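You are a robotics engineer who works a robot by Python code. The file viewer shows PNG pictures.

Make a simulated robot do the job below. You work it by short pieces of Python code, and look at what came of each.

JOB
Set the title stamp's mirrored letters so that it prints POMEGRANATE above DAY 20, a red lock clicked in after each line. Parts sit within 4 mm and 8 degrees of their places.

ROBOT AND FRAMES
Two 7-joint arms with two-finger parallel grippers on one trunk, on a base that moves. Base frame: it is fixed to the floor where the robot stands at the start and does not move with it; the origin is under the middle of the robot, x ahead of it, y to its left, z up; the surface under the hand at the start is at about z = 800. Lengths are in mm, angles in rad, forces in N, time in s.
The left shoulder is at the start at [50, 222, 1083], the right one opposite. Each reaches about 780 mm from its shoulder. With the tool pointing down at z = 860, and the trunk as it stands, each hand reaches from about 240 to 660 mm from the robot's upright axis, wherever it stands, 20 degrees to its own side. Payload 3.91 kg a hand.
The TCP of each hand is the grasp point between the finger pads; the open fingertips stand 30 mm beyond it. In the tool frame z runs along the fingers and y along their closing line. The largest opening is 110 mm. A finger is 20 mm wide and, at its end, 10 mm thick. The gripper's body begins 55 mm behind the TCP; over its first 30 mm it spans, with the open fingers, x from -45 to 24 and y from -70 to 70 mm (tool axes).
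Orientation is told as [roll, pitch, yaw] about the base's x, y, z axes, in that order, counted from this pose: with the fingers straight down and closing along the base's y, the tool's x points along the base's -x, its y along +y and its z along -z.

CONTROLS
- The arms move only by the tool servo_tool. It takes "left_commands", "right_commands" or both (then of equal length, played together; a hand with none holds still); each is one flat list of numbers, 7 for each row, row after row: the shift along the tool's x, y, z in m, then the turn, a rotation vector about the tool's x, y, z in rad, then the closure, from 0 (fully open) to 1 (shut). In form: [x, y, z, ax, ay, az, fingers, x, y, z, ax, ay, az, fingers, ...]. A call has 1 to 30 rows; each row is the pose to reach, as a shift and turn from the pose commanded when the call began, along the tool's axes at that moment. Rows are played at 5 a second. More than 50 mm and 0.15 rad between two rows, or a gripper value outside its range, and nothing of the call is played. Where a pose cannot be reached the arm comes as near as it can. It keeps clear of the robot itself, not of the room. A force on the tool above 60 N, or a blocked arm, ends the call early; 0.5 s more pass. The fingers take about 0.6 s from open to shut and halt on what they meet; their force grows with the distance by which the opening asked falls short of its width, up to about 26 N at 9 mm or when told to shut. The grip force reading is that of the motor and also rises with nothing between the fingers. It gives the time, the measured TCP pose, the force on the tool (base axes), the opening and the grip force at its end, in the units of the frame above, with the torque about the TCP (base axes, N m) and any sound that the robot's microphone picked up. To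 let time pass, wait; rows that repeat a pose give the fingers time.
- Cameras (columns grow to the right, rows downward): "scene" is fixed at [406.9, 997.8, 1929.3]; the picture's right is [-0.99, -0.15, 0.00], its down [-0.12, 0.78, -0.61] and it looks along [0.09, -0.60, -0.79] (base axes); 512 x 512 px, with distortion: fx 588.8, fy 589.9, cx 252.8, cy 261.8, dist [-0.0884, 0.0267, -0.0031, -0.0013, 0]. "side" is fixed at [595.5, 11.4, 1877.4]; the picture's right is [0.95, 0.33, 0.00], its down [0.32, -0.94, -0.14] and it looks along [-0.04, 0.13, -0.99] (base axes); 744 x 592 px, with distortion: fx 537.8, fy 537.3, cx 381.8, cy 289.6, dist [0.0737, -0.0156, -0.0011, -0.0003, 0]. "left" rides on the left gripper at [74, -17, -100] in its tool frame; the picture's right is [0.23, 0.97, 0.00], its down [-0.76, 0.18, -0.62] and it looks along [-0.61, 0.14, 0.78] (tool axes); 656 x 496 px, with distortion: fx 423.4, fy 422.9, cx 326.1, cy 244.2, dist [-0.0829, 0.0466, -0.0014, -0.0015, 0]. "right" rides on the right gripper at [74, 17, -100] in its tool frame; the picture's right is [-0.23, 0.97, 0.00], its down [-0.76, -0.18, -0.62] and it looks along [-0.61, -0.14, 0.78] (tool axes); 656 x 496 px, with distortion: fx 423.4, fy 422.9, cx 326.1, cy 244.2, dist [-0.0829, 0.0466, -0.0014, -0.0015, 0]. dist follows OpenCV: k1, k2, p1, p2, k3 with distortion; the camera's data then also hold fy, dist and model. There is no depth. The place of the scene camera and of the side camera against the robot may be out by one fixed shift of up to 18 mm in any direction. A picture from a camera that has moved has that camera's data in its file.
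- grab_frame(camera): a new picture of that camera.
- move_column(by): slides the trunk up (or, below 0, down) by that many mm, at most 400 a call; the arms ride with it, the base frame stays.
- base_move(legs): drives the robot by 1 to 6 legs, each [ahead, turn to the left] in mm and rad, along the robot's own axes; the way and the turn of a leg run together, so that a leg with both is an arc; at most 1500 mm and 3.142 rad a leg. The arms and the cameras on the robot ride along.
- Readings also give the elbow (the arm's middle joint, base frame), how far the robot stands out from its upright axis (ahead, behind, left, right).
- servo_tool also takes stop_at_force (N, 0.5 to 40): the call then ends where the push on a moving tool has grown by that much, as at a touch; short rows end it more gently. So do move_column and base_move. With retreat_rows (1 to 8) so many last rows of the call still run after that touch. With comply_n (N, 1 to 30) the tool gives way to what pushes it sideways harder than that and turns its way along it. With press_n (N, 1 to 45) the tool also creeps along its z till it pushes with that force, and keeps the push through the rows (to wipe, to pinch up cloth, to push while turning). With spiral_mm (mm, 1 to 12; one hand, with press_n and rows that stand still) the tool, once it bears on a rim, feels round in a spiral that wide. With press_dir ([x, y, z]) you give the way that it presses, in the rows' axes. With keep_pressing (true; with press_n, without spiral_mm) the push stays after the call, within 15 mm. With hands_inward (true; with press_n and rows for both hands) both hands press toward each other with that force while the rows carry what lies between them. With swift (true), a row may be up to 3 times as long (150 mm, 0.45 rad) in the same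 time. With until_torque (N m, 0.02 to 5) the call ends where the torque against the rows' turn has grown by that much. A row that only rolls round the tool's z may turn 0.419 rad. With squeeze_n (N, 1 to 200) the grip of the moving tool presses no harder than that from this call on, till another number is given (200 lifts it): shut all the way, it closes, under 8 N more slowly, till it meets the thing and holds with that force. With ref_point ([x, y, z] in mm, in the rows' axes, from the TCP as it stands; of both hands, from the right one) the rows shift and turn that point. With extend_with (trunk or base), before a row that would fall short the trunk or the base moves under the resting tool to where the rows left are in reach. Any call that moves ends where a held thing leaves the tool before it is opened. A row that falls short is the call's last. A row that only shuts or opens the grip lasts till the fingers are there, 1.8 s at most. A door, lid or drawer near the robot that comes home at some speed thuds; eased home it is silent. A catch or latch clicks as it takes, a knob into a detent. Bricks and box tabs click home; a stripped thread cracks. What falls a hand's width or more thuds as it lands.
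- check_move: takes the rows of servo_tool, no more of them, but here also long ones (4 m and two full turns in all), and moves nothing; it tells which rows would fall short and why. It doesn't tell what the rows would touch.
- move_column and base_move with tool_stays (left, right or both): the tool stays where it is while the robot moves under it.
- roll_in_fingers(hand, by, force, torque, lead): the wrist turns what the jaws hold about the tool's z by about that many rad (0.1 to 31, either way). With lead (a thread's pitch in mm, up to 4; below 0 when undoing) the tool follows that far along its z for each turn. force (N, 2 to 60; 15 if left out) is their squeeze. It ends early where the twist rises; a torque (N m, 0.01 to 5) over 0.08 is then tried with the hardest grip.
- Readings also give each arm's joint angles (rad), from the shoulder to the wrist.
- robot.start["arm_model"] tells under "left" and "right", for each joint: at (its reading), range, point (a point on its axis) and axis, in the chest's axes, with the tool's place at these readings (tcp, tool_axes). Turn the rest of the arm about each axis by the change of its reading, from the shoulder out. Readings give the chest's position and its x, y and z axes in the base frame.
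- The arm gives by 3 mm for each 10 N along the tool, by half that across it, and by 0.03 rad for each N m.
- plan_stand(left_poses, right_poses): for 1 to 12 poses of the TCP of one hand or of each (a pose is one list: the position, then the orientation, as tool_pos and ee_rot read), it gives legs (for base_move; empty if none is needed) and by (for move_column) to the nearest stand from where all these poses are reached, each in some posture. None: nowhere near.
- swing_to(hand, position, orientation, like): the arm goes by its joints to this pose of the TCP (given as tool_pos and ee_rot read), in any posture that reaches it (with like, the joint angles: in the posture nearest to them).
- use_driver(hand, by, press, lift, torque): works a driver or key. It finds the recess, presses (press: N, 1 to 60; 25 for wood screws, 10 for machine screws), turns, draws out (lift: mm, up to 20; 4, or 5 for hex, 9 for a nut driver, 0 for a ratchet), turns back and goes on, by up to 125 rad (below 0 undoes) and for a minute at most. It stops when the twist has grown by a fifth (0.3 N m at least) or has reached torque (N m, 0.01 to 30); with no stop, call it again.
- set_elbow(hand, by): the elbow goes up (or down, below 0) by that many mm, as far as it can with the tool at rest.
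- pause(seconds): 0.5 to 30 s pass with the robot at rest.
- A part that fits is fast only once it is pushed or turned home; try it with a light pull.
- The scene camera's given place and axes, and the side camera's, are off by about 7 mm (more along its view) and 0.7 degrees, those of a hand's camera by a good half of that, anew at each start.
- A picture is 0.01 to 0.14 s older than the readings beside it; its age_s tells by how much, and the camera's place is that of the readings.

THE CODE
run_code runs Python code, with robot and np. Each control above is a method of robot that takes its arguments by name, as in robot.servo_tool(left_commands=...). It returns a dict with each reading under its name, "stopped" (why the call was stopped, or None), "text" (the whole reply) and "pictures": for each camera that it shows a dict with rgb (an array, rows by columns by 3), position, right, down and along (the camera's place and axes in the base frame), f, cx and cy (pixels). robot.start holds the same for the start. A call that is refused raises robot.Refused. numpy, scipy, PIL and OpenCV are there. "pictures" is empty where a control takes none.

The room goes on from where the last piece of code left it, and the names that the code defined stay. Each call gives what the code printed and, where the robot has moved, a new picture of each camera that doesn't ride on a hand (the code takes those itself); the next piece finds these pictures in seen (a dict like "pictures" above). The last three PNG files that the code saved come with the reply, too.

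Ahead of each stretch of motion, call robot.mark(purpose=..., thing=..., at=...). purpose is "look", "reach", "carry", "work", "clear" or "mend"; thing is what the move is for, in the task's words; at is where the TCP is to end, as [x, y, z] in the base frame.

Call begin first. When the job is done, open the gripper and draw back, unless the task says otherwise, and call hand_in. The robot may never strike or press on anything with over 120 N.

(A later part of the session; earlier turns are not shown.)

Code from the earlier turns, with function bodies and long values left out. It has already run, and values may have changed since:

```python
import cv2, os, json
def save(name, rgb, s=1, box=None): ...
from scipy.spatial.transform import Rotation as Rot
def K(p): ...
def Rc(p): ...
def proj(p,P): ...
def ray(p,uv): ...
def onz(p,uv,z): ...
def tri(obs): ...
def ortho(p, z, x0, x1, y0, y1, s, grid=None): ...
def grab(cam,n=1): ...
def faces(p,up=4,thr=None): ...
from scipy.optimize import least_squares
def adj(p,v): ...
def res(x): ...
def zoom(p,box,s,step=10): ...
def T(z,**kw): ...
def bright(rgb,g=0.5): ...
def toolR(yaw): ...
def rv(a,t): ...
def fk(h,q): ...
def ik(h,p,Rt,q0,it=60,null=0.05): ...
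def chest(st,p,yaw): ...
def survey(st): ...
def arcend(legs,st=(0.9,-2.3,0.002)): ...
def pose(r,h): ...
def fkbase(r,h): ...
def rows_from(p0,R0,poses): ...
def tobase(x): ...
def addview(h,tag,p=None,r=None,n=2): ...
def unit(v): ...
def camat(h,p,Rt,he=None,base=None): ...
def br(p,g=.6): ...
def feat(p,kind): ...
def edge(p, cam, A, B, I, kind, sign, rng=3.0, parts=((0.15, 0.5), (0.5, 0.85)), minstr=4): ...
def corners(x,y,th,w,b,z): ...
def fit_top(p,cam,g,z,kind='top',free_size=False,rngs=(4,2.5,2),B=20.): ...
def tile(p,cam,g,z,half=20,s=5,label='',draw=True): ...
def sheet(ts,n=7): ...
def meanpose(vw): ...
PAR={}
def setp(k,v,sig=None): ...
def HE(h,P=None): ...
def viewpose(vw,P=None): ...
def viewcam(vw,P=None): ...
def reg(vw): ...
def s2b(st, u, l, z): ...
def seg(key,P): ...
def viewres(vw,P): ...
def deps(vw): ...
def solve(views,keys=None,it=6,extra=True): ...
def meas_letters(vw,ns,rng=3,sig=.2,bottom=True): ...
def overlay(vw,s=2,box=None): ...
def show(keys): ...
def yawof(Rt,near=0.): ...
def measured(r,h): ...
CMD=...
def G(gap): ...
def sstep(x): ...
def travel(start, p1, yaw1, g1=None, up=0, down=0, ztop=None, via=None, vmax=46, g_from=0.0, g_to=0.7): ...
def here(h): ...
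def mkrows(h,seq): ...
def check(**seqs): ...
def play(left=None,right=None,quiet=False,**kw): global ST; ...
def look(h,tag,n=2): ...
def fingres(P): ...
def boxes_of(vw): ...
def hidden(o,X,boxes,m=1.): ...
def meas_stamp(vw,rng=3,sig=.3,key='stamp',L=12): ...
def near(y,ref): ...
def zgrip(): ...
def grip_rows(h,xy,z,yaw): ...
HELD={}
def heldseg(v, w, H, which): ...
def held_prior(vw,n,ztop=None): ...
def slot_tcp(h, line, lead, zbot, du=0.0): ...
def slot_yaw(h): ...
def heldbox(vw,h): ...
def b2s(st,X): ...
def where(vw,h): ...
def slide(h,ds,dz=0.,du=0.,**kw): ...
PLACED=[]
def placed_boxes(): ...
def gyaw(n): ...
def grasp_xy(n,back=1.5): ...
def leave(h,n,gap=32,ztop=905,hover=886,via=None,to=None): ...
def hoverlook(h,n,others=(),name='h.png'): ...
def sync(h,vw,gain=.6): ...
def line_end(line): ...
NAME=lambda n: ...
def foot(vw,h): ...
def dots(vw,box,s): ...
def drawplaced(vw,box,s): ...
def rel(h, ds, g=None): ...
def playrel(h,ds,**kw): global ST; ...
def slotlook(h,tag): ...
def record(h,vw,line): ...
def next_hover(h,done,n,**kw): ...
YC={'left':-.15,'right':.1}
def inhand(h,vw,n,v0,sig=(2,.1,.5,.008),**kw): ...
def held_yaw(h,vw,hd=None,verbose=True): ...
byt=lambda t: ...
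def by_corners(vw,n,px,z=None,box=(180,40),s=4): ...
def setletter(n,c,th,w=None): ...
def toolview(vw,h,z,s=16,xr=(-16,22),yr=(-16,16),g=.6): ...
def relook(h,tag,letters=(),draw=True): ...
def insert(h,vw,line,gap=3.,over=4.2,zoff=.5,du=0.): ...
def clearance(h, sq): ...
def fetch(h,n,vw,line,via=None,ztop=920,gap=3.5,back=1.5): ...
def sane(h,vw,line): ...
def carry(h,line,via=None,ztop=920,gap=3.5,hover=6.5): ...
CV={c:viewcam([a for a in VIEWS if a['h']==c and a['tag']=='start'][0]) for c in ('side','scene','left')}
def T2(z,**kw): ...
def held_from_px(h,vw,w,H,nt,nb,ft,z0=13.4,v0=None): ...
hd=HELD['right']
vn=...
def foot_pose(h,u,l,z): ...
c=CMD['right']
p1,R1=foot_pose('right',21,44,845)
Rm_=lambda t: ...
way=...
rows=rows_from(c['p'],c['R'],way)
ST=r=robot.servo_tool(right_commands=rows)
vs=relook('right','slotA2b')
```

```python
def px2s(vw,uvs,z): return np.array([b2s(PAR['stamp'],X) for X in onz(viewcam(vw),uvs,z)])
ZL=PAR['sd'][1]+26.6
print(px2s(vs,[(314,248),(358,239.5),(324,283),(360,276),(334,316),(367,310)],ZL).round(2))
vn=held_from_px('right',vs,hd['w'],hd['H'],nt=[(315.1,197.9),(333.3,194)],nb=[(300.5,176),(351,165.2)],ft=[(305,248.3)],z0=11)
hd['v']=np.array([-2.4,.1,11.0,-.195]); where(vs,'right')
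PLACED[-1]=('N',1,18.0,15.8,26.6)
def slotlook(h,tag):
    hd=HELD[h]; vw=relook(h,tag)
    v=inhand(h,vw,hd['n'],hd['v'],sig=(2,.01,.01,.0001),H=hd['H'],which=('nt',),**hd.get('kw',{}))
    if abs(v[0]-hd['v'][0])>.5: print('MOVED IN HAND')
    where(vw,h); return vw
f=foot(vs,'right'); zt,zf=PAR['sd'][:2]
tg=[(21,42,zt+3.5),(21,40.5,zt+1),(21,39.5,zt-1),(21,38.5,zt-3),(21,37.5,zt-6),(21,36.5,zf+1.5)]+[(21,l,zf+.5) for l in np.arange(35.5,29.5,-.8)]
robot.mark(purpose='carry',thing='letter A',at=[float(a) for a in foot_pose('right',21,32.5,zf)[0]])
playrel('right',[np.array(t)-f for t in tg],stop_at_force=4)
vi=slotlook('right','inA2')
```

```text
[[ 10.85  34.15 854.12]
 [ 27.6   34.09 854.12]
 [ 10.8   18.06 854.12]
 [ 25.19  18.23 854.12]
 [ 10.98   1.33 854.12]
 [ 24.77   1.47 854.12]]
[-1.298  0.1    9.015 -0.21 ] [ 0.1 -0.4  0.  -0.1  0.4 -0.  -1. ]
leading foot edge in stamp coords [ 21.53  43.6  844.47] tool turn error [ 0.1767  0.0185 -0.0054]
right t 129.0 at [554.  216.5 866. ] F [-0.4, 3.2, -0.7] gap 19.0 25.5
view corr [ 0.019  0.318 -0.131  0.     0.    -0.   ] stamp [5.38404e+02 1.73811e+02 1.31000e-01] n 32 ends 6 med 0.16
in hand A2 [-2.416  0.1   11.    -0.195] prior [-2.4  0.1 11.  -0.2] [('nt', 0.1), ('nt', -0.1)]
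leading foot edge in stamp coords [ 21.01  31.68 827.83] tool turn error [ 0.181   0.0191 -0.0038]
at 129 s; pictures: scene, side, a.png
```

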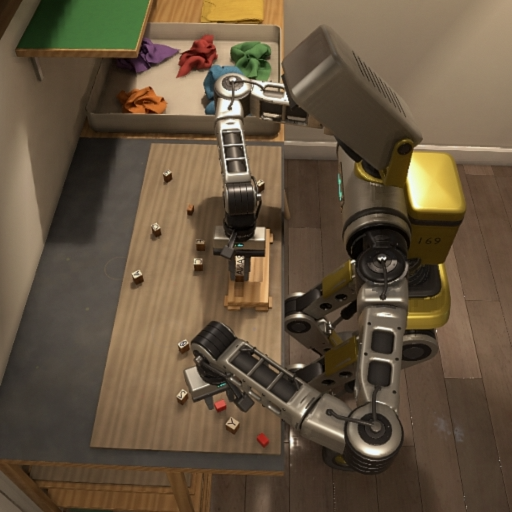

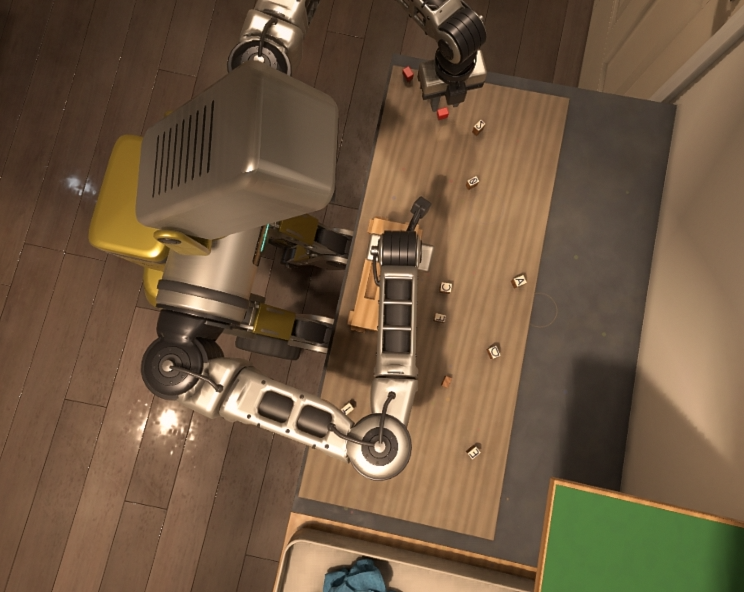

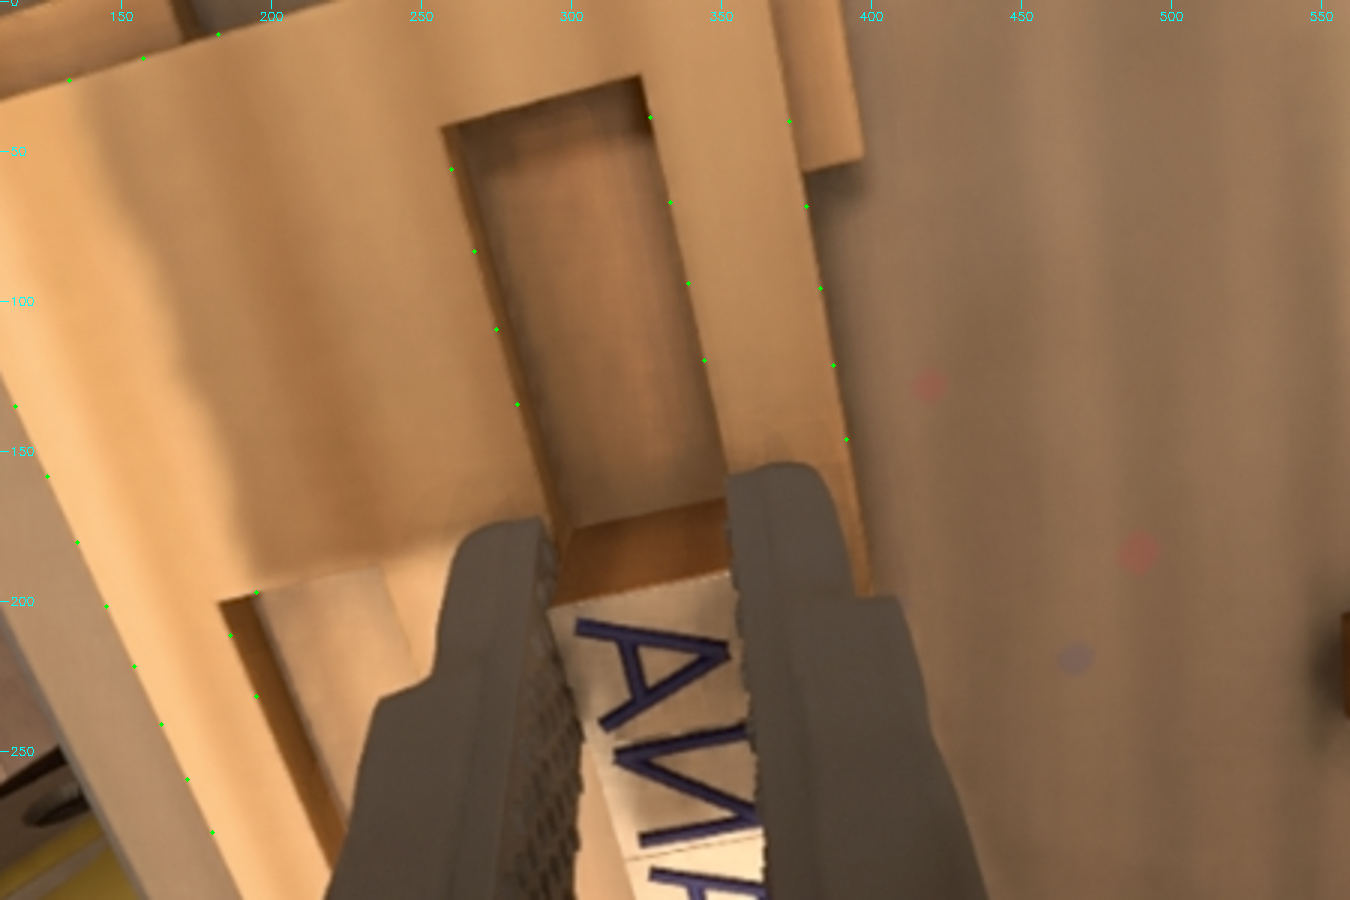

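```python
def release_and_go(h,done,n,ease=1.8,**kw):
    global ST
    c=CMD[h]; th=PAR['stamp'][2]; l=np.array([-np.sin(th),np.cos(th),0]); p0=c['p']+l*ease; y0=slot_yaw(h)
    dR=Rot.from_matrix(toolR(y0).T@c['R']).as_rotvec()
    to=kw.get('to'); to=[*grasp_xy(n),kw.get('hover',886)] if to is None else to; yw=kw['yaw'] if 'yaw' in kw else gyaw(n)
    sq=travel((p0,y0,G(27)),to,yw,G(kw.get('gap',32)),up=kw.get('up',22),down=kw.get('down',6),ztop=kw.get('ztop',905),via=kw.get('via'),g_from=.15)
    way=([(c['p']+l*ease*.6,c['R'],1.),(p0,c['R'],1.)] if ease else [])+[(p0,c['R'],G(27))]; k=1.
    for p,y,g in sq:
        if p[2]>p0[2]+20: k=max(0,k-.25) if np.linalg.norm(dR)>.03 else 0
        way.append((p,toolR(y)@Rot.from_rotvec(dR*k).as_matrix(),g))
    # keep each row's turn inside the limit
    out=[way[0]]
    for w in way[1:]:
        d=Rot.from_matrix(out[-1][1].T@w[1]).as_rotvec()
        if np.linalg.norm(d)>.149: out.append(((out[-1][0]+w[0])/2,out[-1][1]@Rot.from_rotvec(d/2).as_matrix(),w[2]))
        out.append(w)
    assert len(out)<=30, len(out)
    rows=rows_from(c['p'],c['R'],out); t=robot.check_move(**{h+'_commands':rows})['text']
    if 'every row' not in t: print(t); raise RuntimeError('reach')
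    robot.mark(purpose='clear',thing=NAME(done),at=[float(a) for a in to])
    ST=r=robot.servo_tool(**{h+'_commands':rows}); CMD[h]=dict(p=np.array(to,float),R=toolR(yw),yaw=yw,g=out[-1][2])
    print(h,'t',r['clock'],r['stopped'],'off',(measured(r,h)[0]-CMD[h]['p']).round(1),r[h+'_wrist_force'],r[h+'_finger_gap'],[a for a in r['text'].split('\n') if 'sound' in a or 'heard' in a])
    if r['stopped']: raise RuntimeError('stopped')
    if n is None: return None
    return hoverlook(h,n,name='h.png') if n[0] not in 'KS' else look(h,'hover'+n)
def record(h,vw,line,spring=0.):
    hd=HELD[h]; f=foot(vw,h); PLACED.append((hd['n'],line,float(f[1])+spring,float(hd['w']),float(hd['H']))); HELD[h]=None; sync(h,vw,.3); print(PLACED[-1])
record('right',vi,1,spring=2.3)
vT=release_and_go('right','A2','T',ease=2.0)
def stampview(name='s.png'):
    out=[]
    for c in ('side','scene'):
        p=grab(c,5); cam=dict(CV[c],rgb=p['rgb']); s=6
        U,Lc=np.meshgrid(55-(np.arange(110*s)+.5)/s,120-(np.arange(240*s)+.5)/s,indexing='ij'); st=PAR['stamp']
        X=np.stack([st[0]+np.cos(st[2])*U-np.sin(st[2])*Lc,st[1]+np.sin(st[2])*U+np.cos(st[2])*Lc,np.full_like(U,ZL)],-1)
        uv=proj(cam,X).astype(np.float32); im=cv2.remap(p['rgb'],uv[...,0],uv[...,1],cv2.INTER_CUBIC)[:,:].copy()
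        for l in range(-110,111,10): cv2.line(im,(int((120-l)*s),100),(int((120-l)*s),125),(0,255,255),1); cv2.putText(im,str(l),(int((120-l)*s)-12,95),0,.45,(0,255,255),1)
        out.append(im)
    save(name,np.vstack(out))
stampview()
```

```text
('A2', 1, 33.98282182946801, 16.0469940565874, 26.63110199063692)
right t 133.9 None off [-0.7 -2.2  1.5] [-0.6, -0.6, 0.4] 30.9 []
T moved [-0.007 -0.002 -0.003] w [14.17] view [ 0.186  0.139  0.037 -0.    -0.     0.   ] res [ 0.1  0.7 -0.6 -0.9  0.3  0.6 -0.8 -0.8  0.5  0.2] cmd err [-0.9 -1.6  1.3]
at 134 s; pictures: scene, side, h.png, s.png
```

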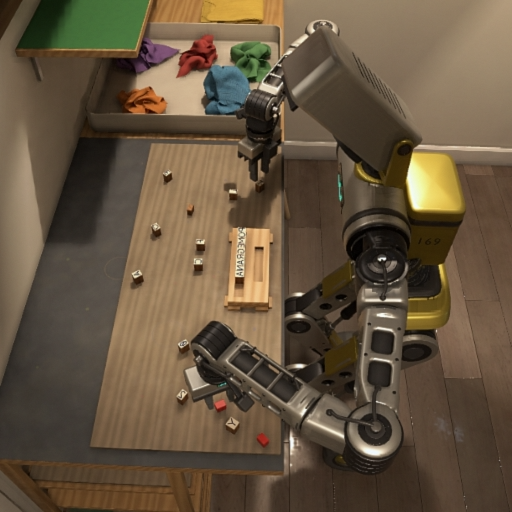

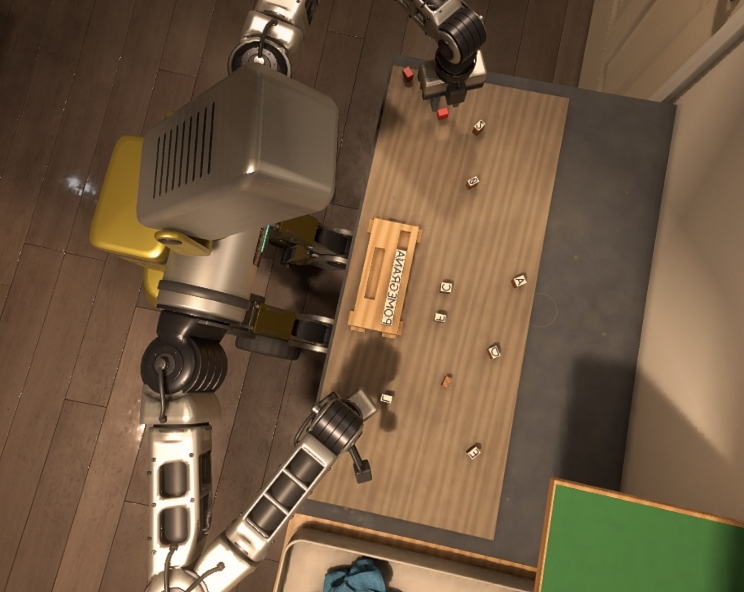

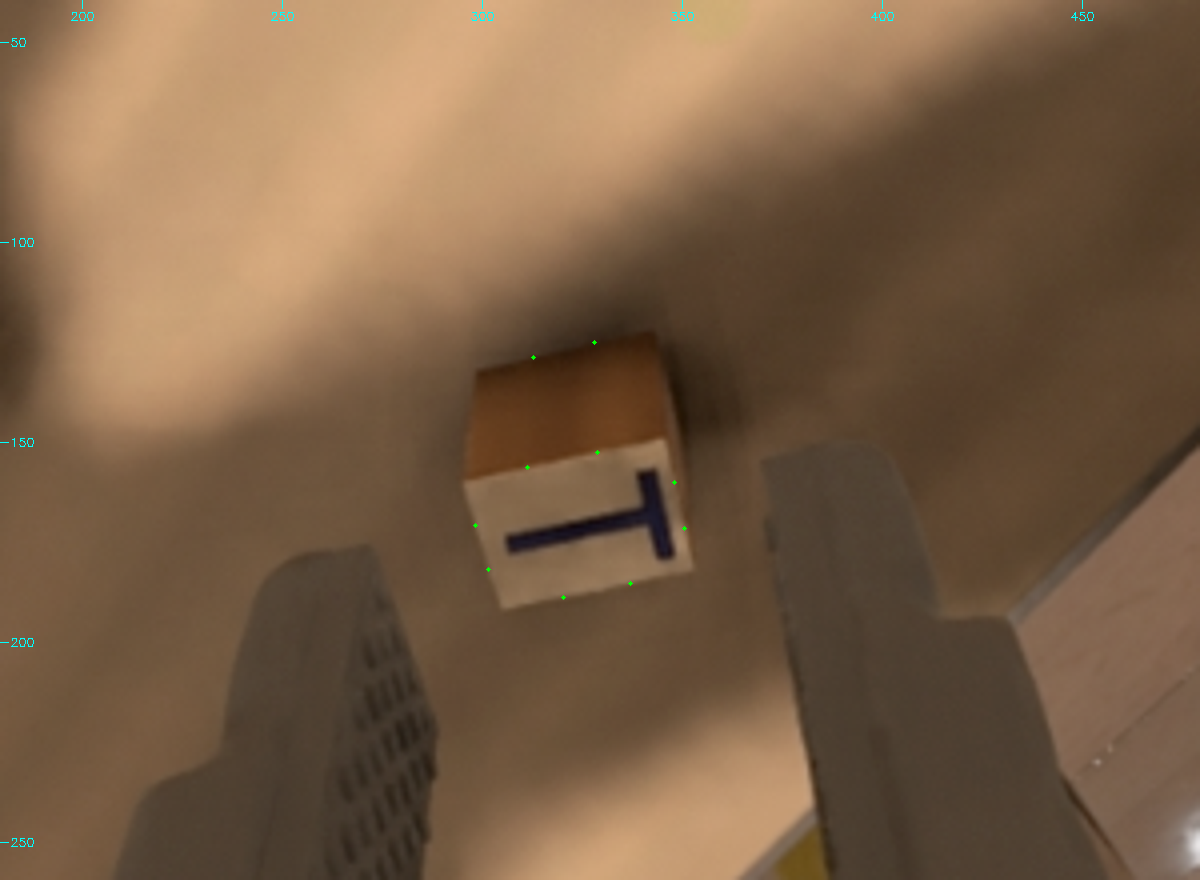

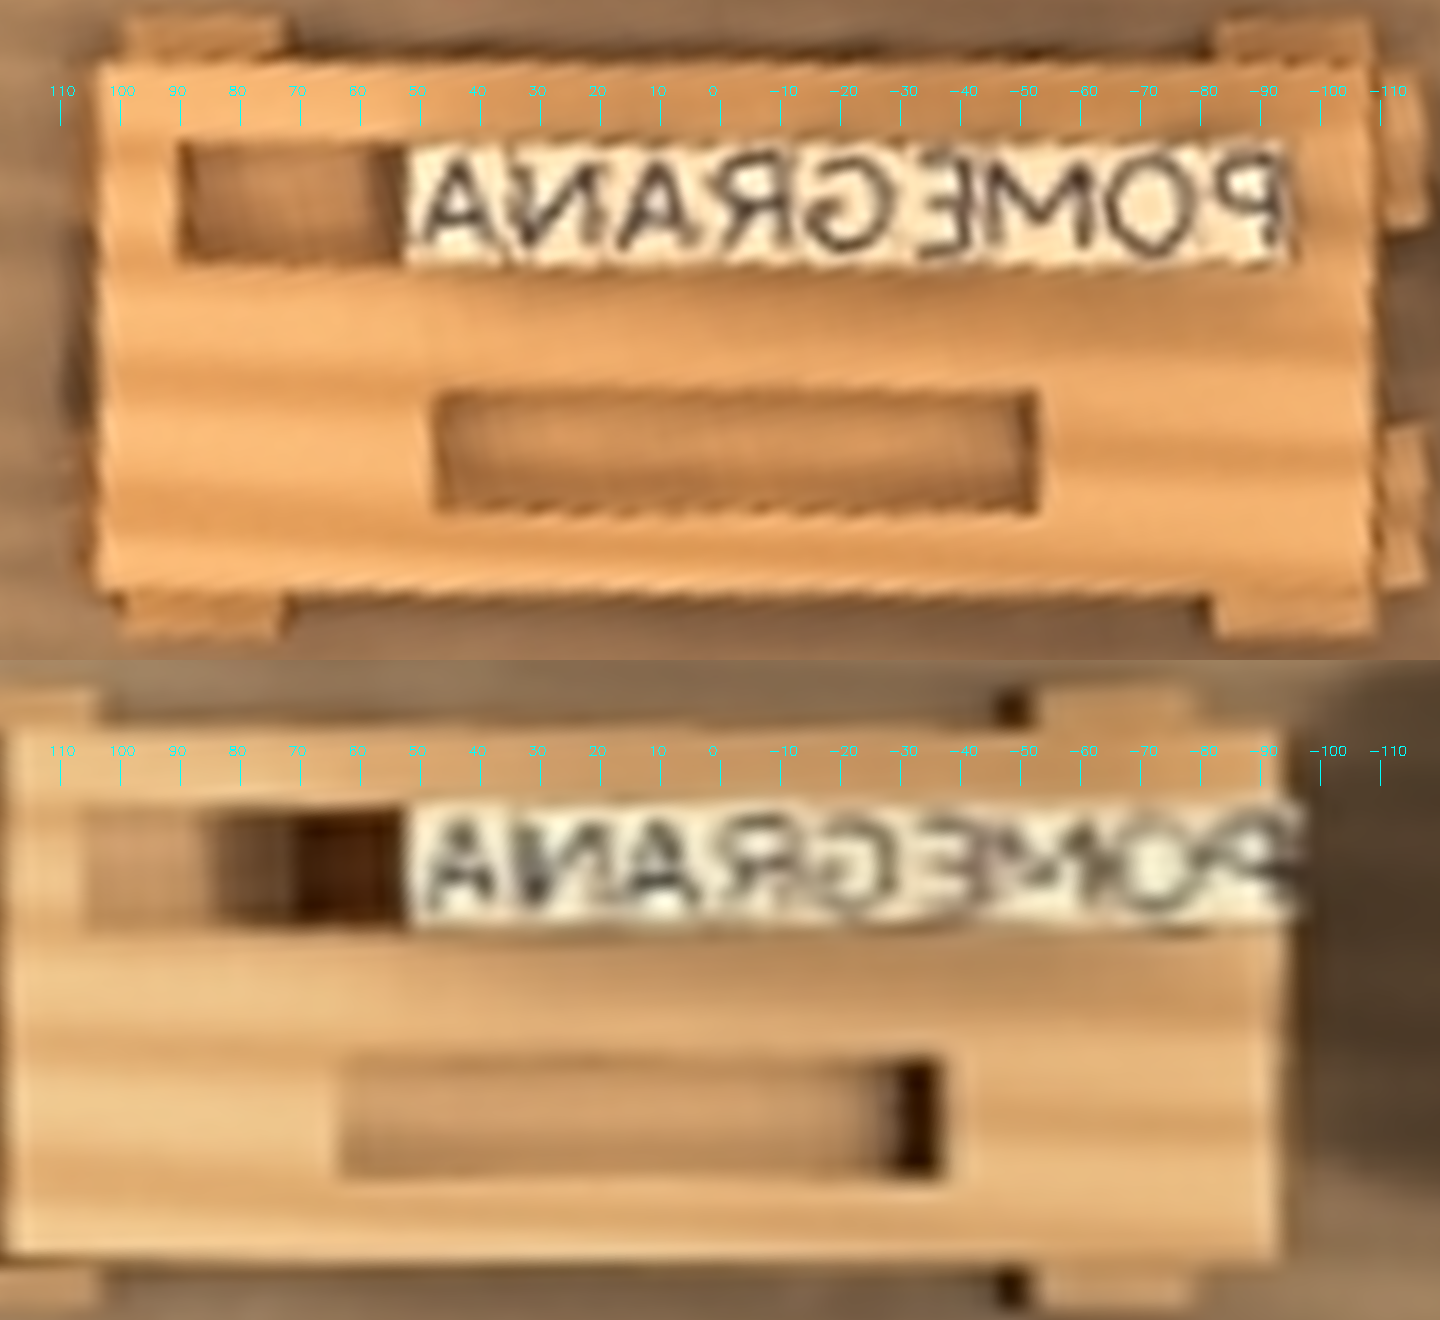

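```python
PLACED[-1]=('A2',1,35.2,16.05,26.6)
def insert(h,vw,line,over=4.5,zoff=.5,du=0.,force=3.5,gmin=3.):
    f=foot(vw,h); u=PAR['sd'][4]*(1 if line==1 else -1)+du; lead=line_end(line); zt,zf=PAR['sd'][:2]
    gap=max(f[1]-lead,gmin); zs=[z for z in (zt+3,zt+1,zt-1,zt-3,zt-6.5,zf+zoff+.3) if z<f[2]]
    gs=np.linspace(gap,min(gap,gmin),len(zs))
    tg=[(u,lead+g,z) for g,z in zip(gs,zs)]+[(u,lead+d,zf+zoff) for d in np.arange(gs[-1]-1.3,-over-.01,-.8)]
    robot.mark(purpose='carry',thing=NAME(HELD[h]['n']),at=[float(a) for a in slot_tcp(h,line,lead,zf)])
    playrel(h,[np.array(t)-f for t in tg],stop_at_force=force)
    vw=slotlook(h,'in'+HELD[h]['n']); print('wanted',round(u,2),round(lead,2),round(zf,2)); return vw
def sane(h,vw,line):
    f=foot(vw,h); u=PAR['sd'][4]*(1 if line==1 else -1); rr=np.abs(viewres(vw,PAR))
    ok=abs(f[0]-u)<3 and 2<f[1]-line_end(line)<9.5 and 839.5<f[2]<848 and len(rr)>18 and np.median(rr)<.6 and np.linalg.norm(ST[h+'_wrist_force'])<2.2
    print('sane',ok); return ok
vs=fetch('right','T',vT,1,gap=6.5)
if sane('right',vs,1): vi=insert('right',vs,1,zoff=.3,force=4,over=5.5)
```

```text
right t 135.3 at [558.8 -90.4 853. ] off [ 0.8  1.  -1.1] [-0.003 -0.001  0.003] F [-0.4, 0.0, -0.3] gap 19.0 26.1 q [ 1.7   1.32 -1.88  2.44 -1.69  1.43  1.83]
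["right joints allow a turn about the tool's z of: [1.047, -4.712]"]
in hand T [-4.154  0.054 12.332  0.   ] prior [-4.03  0.1  12.44  0.  ] [('nt', 0.1), ('nt', -0.1), ('ft', -0.7), ('s-', -0.1), ('s+', 1.4)]
finger set back by 1.54
clearance 9.9 down 18
right t 139.8 at [551.6 245.2 881.4] off [ 1.4  0.2 -1.4] [-0.002  0.005 -0.003] F [0.1, 0.4, -0.6] gap 19.0 26.0 q [ 1.68  0.01 -1.69  1.77 -1.48  1.44  0.16]
["right joints allow a turn about the tool's z of: [2.793, -3.142]"]
view corr [ 0.061 -0.342  0.03   0.001 -0.    -0.001] stamp [5.38365e+02 1.74030e+02 1.33000e-01] n 30 ends 13 med 0.41
in hand T [-4.22   0.1   12.332  0.   ] prior [-4.15  0.1  12.33  0.  ] [('nt', 1.0), ('nt', -0.9)]
leading foot edge in stamp coords [ 22.15  57.34 842.78] tool turn error [-0.002   0.0048 -0.0042]
sane True
right t 143.6 at [551.3 236.9 866.8] F [-0.9, 2.2, -1.1] gap 19.0 25.9
["stopped in row 16 (right hand): the force on the tool changed by as much as was asked; the commanded pose now lies on the row's line, as far along as the tool got"]
view corr [-0.062 -0.416  0.006  0.001 -0.    -0.001] stamp [5.38405e+02 1.74296e+02 1.34000e-01] n 33 ends 13 med 0.4
in hand T [-4.182  0.1   12.332  0.   ] prior [-4.15  0.1  12.33  0.  ] [('nt', 0.9), ('nt', -0.9)]
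leading foot edge in stamp coords [ 20.53  48.9  827.87] tool turn error [ 0.0053  0.0063 -0.0042]
wanted 21.0 51.25 827.52
at 144 s; pictures: scene, side, a.png
```

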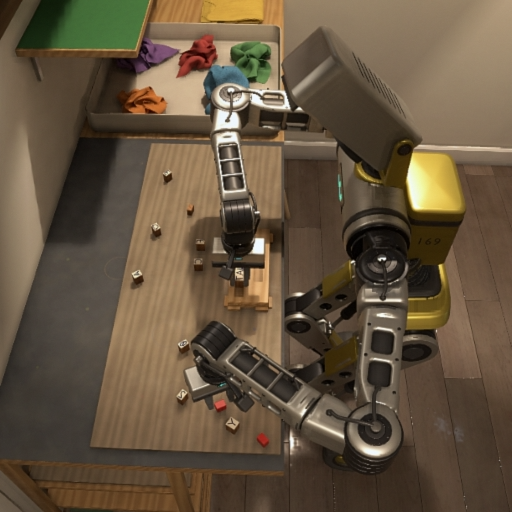

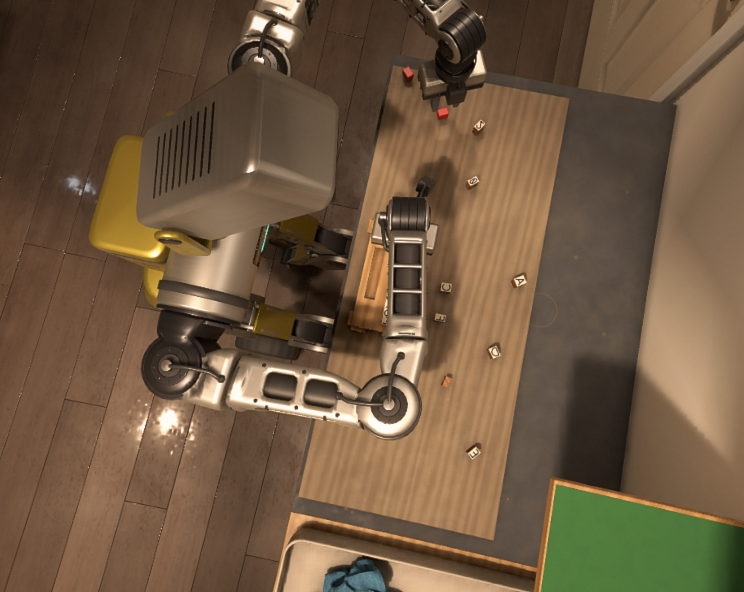

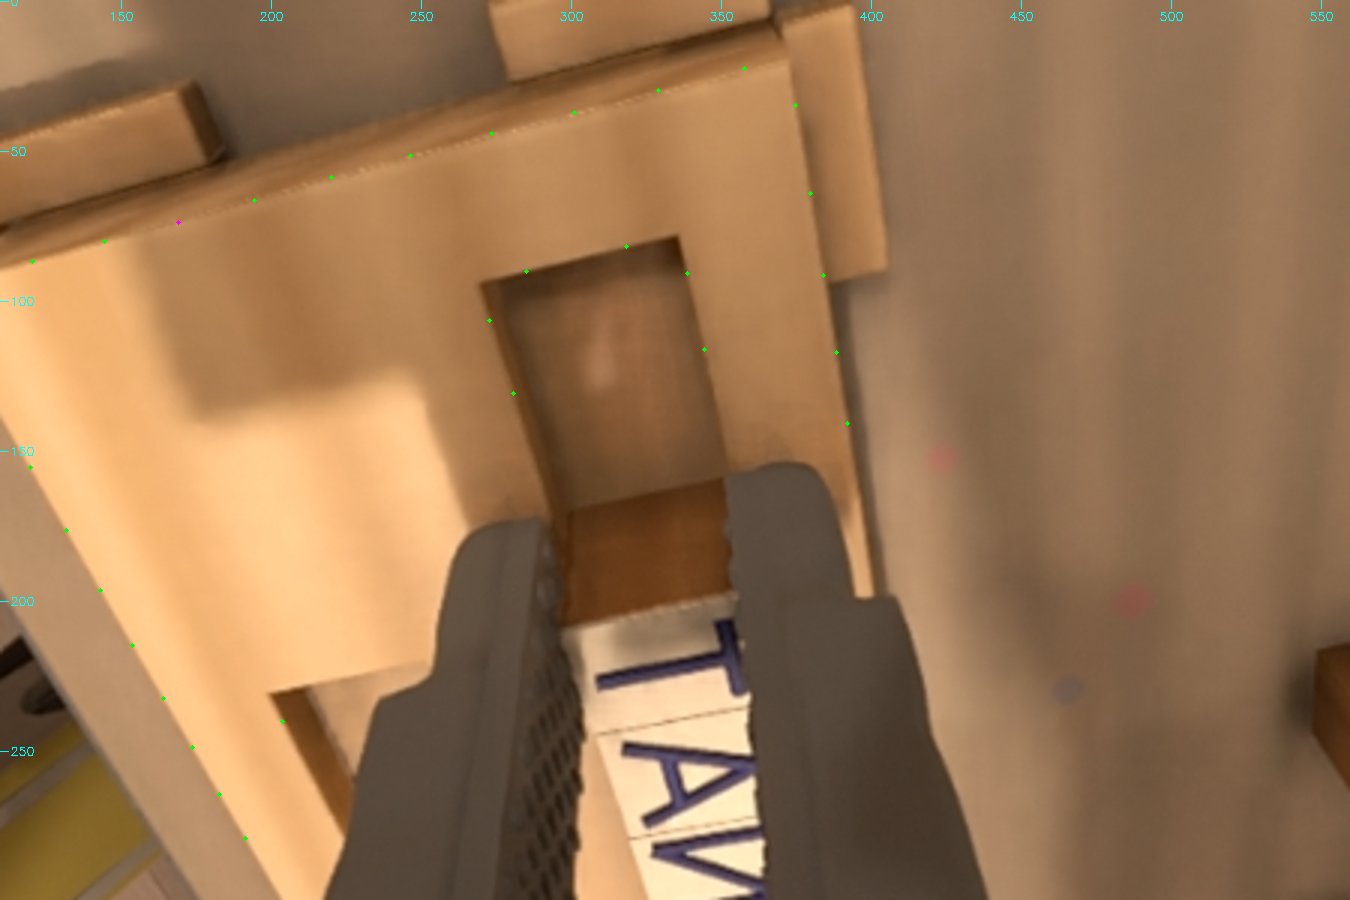

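```python
record('right',vi,1,spring=2.2)
vE=release_and_go('right','T','E2',ease=1.8,ztop=903)
stampview()
```

```text
('T', 1, 51.10447483656018, 14.167032857527785, 26.63110199063692)
right t 147.2 None off [ 1.  -0.7  2.2] [-0.8, -0.1, -0.2] 31.9 []
E2 moved [ 0.001 -0.002 -0.005] w [12.94] view [-0.18   0.055  0.115  0.     0.     0.   ] res [-0.8  2.  10.9 -0.  -0.2  0.6  0.3] cmd err [ 0.8 -0.3  2.1]
at 147 s; pictures: scene, side, h.png, s.png
```

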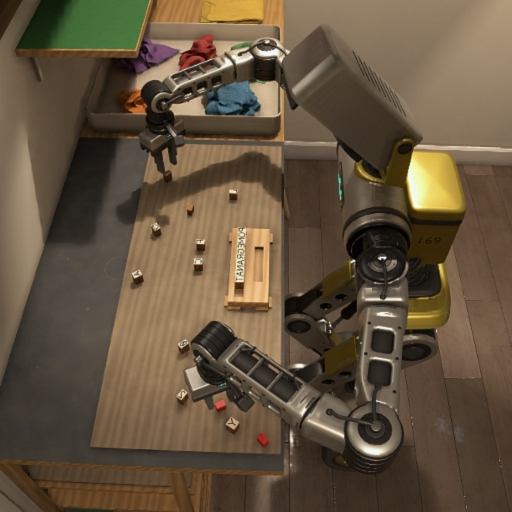

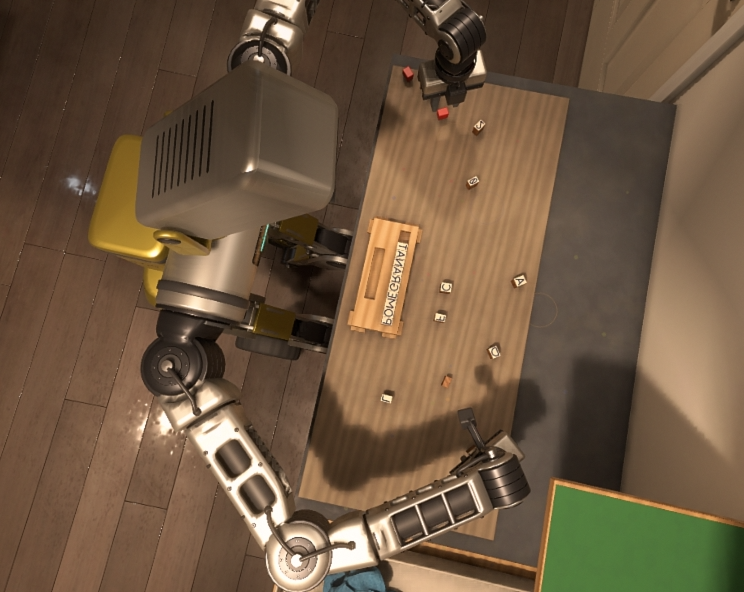

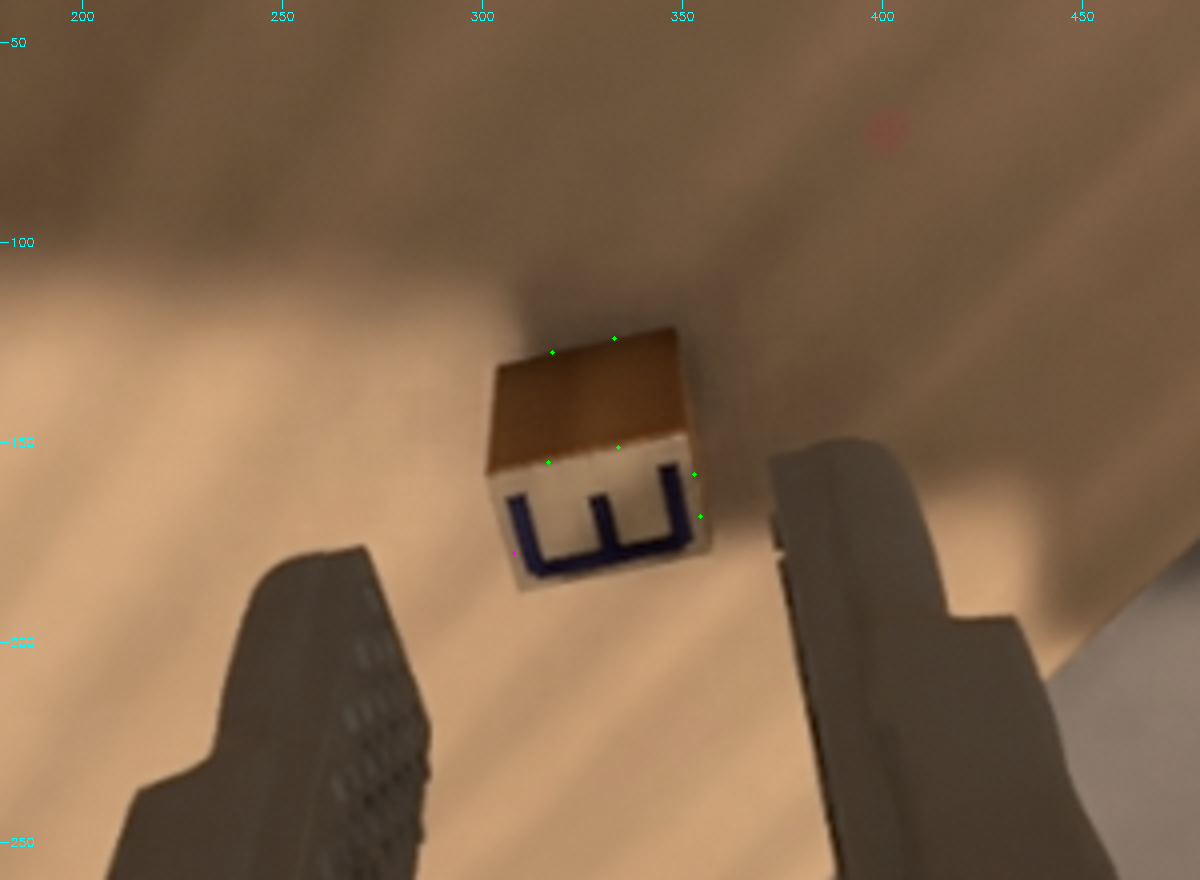

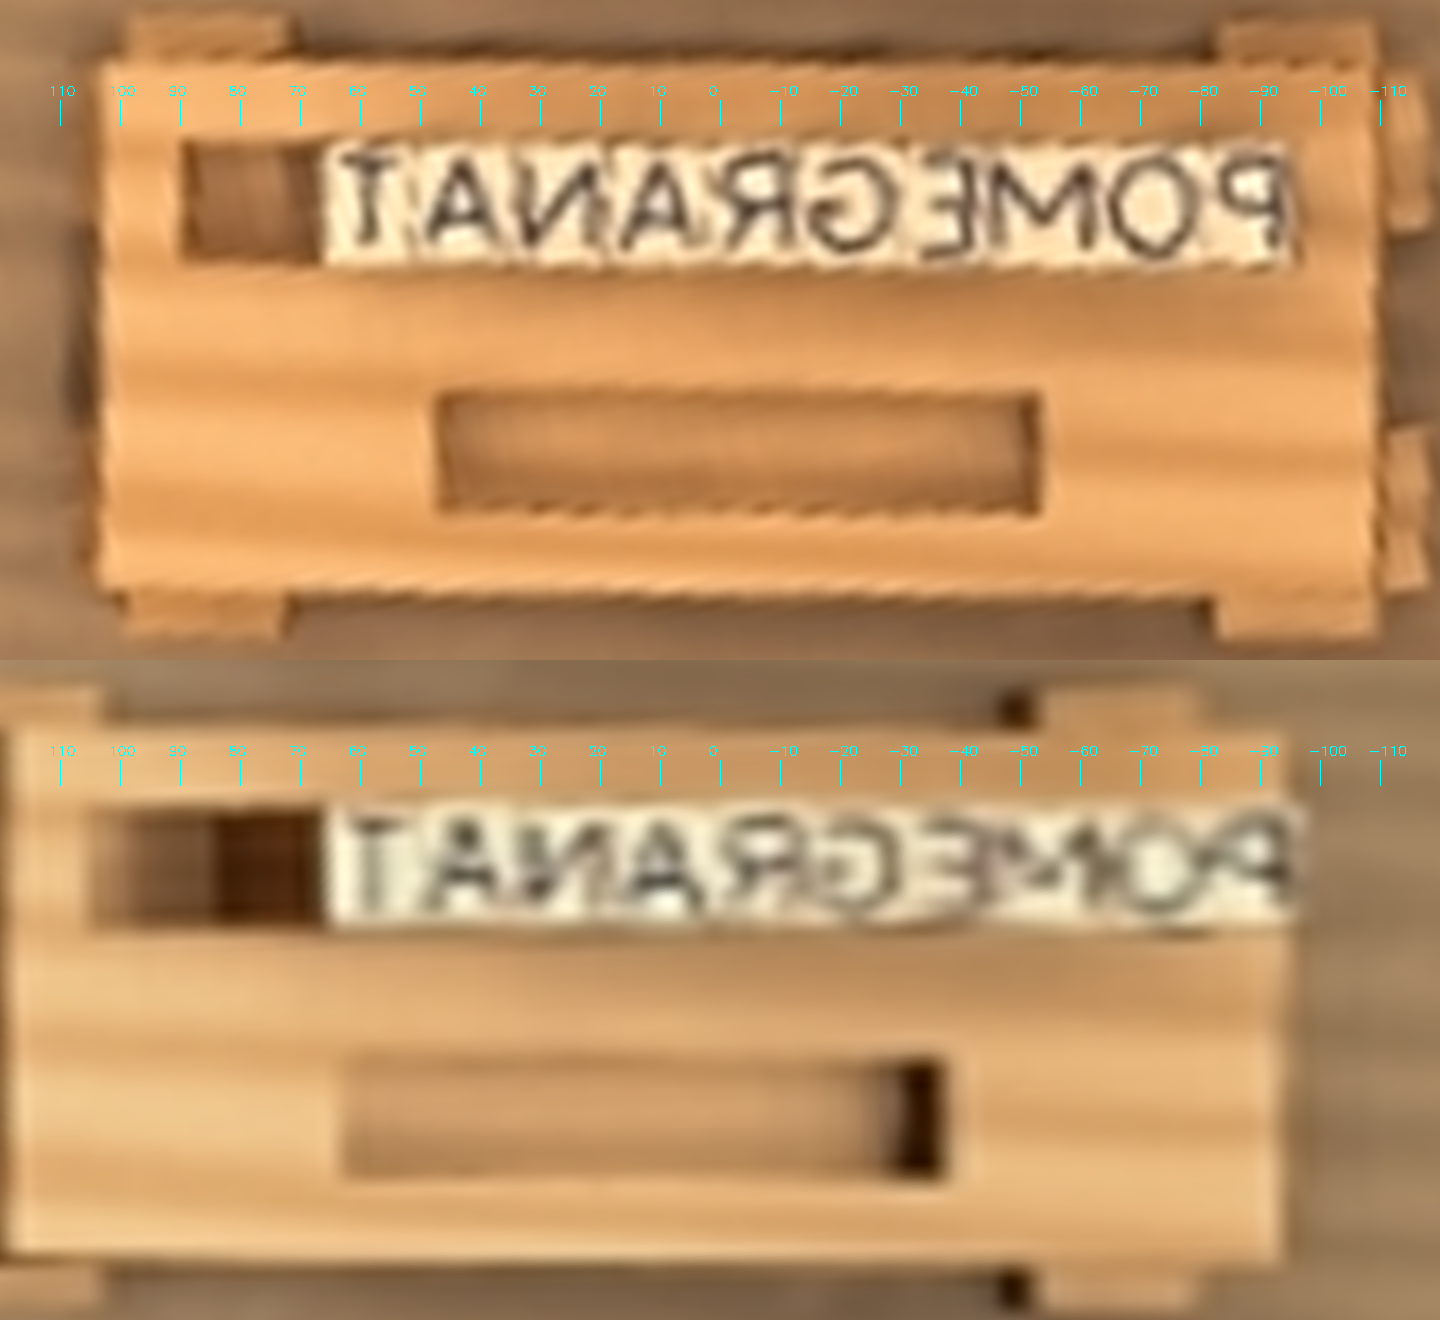

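```python
vs=fetch('right','E2',vE,1,gap=6.5,ztop=912)
if sane('right',vs,1): vi=insert('right',vs,1,zoff=.3,force=4,over=5.5)
```

```text
right t 148.6 at [797.2 -83.7 853.3] off [ 0.  -0.5 -0.8] [ 0.001 -0.003 -0.001] F [0.5, -0.5, 0.0] gap 19.0 25.9 q [ 1.56  0.8  -1.68  1.4  -1.56  1.45 -1.85]
["right joints allow a turn about the tool's z of: [4.712, -1.047]"]
in hand E2 [-4.8240e+00  4.4000e-02  1.2687e+01 -4.0000e-03] prior [-4.53  0.1  12.75  0.  ] [('nt', 0.3), ('nt', -0.8), ('nb', 0.4), ('nb', 0.0), ('ft', -0.4), ('ft', -0.2), ('s-', -0.2), ('s+', 1.9)]
finger set back by 1.59
clearance 10.7 down 27
right t 151.8 at [548.4 259.5 881.1] off [ 0.3  0.  -2. ] [ 0.    -0.001 -0.004] F [0.4, 0.6, 0.0] gap 19.0 25.3 q [ 1.67 -0.03 -1.69  1.73 -1.5   1.44  0.17]
["right joints allow a turn about the tool's z of: [2.793, -3.142]"]
view corr [-0.18  -0.182  0.03   0.    -0.    -0.001] stamp [5.38520e+02 1.74413e+02 1.35000e-01] n 22 ends 13 med 0.46
in hand E2 [-4.7580e+00  1.0000e-01  1.2687e+01 -4.0000e-03] prior [-4.82  0.1  12.69 -0.  ] [('nt', 0.7), ('nt', -0.7)]
leading foot edge in stamp coords [ 21.39  71.48 841.45] tool turn error [ 0.0006 -0.0018 -0.0049]
sane True
right t 155.8 at [549.5 249.7 868.2] F [-1.3, 4.1, -0.8] gap 19.0 26.5
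["stopped in row 16 (right hand): the force on the tool changed by as much as was asked; the commanded pose now lies on the row's line, as far along as the tool got"]
view corr [-0.263  0.021 -0.786  0.001 -0.001 -0.   ] stamp [5.38688e+02 1.74400e+02 1.35000e-01] n 26 ends 13 med 0.48
in hand E2 [-4.7160e+00  1.0000e-01  1.2687e+01 -4.0000e-03] prior [-4.82  0.1  12.69 -0.  ] [('nt', 0.5), ('nt', -0.5)]
leading foot edge in stamp coords [ 20.75  62.18 827.82] tool turn error [ 0.0052 -0.0022 -0.0027]
wanted 21.0 65.27 827.52
at 156 s; pictures: scene, side, a.png
```

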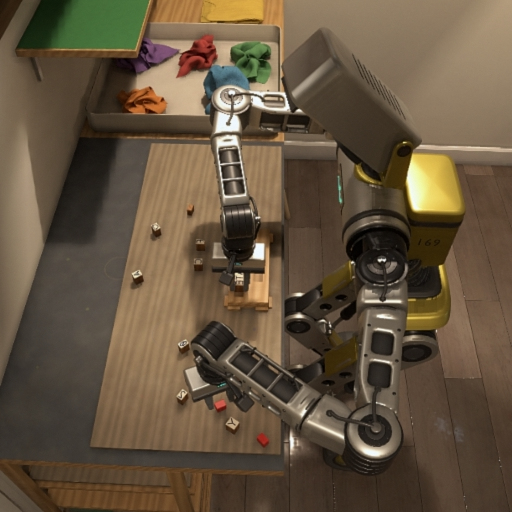

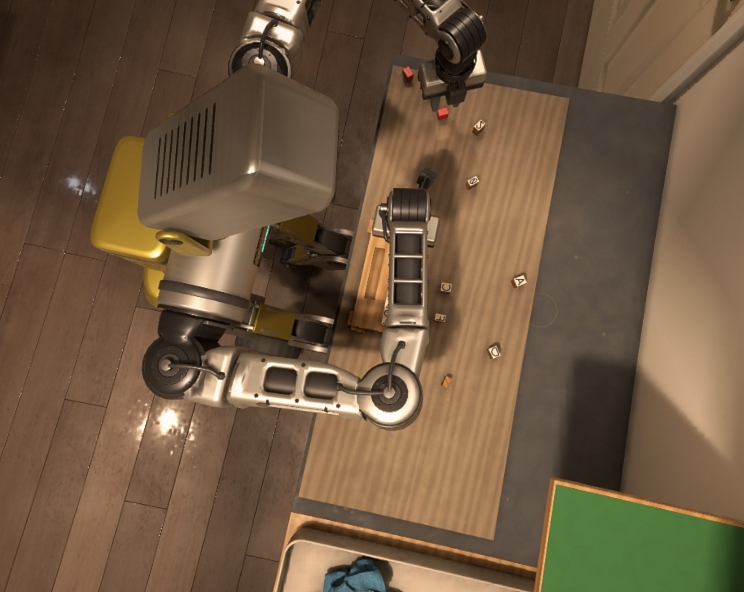

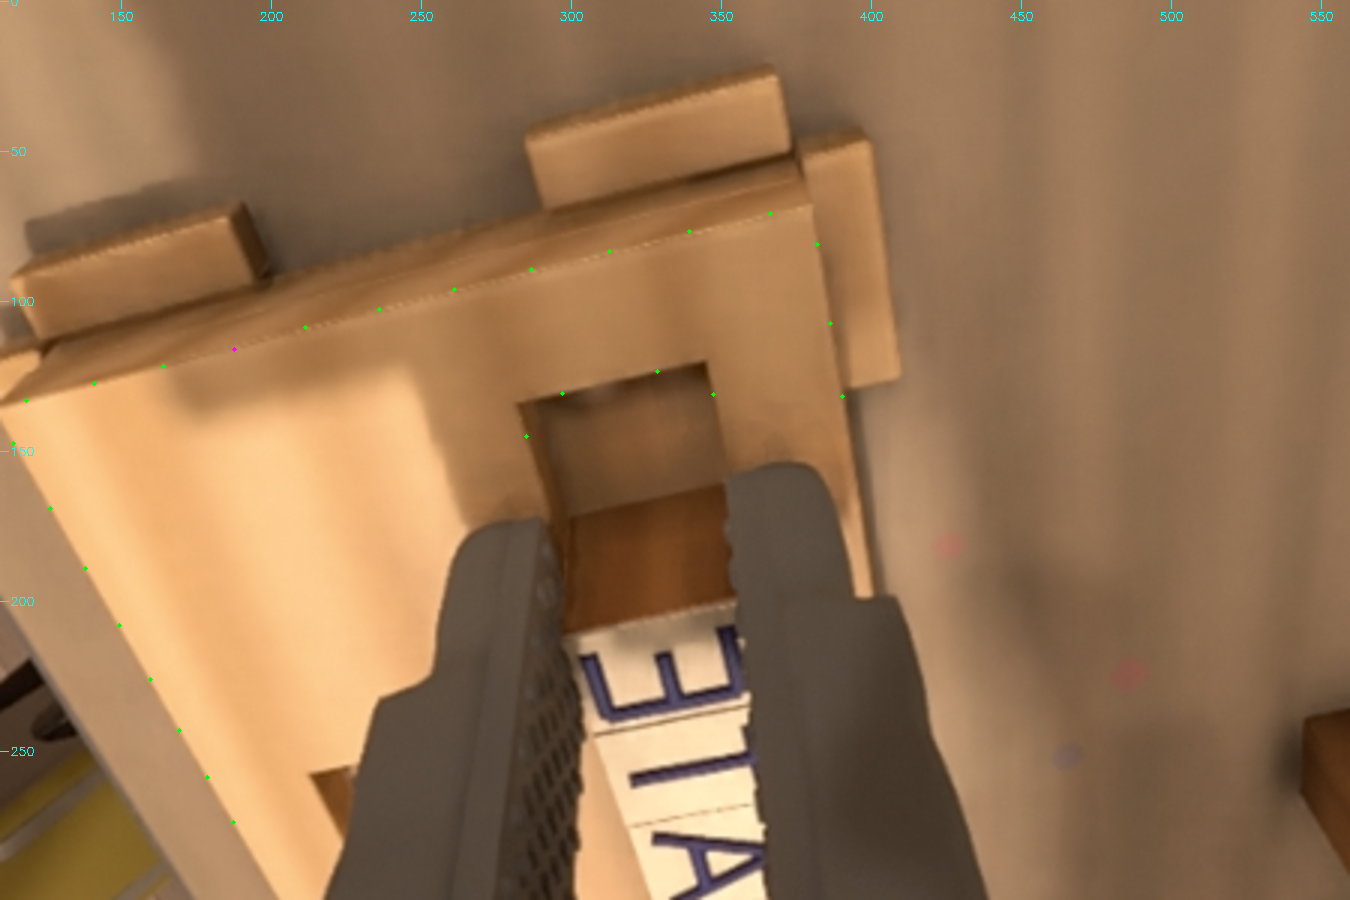

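```python
for vw in (vs,vi):
    for ky in (('st',1,3),('st',0,3),('st',1,0),('st',1,2),('st',0,0),('st',0,2)):
        uv=[e[2] for e in vw['E'] if e[0][:3]==ky]
        if uv: print(vw['tag'],ky,px2s(vw,uv,PAR['sd'][0]).mean(0).round(2))
record('right',vi,1,spring=2.8)
vD=release_and_go('right','E2','D',ease=2.8,ztop=905)
stampview()
```

```text
slotE2 ('st', 1, 3) [ 20.87  94.49 837.32]
slotE2 ('st', 0, 3) [-1.2000e-01  1.0788e+02  8.3732e+02]
slotE2 ('st', 0, 0) [ 44.77  99.56 837.32]
slotE2 ('st', 0, 2) [-45.02  78.85 837.32]
inE2 ('st', 1, 3) [ 21.    94.46 837.32]
inE2 ('st', 0, 3) [-1.0000e-02  1.0782e+02  8.3732e+02]
inE2 ('st', 1, 0) [ 31.52  90.52 837.32]
inE2 ('st', 1, 2) [ 10.6   90.52 837.32]
inE2 ('st', 0, 0) [ 44.9   95.39 837.32]
inE2 ('st', 0, 2) [-44.92  74.64 837.32]
('E2', 1, 64.97891604478211, 12.93682712962312, 26.63110199063692)
right t 160.3 None off [-0.1 -1.4  1.1] [0.3, -0.2, -0.4] 31.1 []
D moved [ 0.051 -0.017  0.001] w [15.22] view [-0.463  0.196  0.114  0.     0.     0.   ] res [ 0.   0.8 -0.  -0.   0.4  0.2  0.2 -0.2] cmd err [-0.6 -1.1  0.9]
at 160 s; pictures: scene, side, h.png, s.png
```

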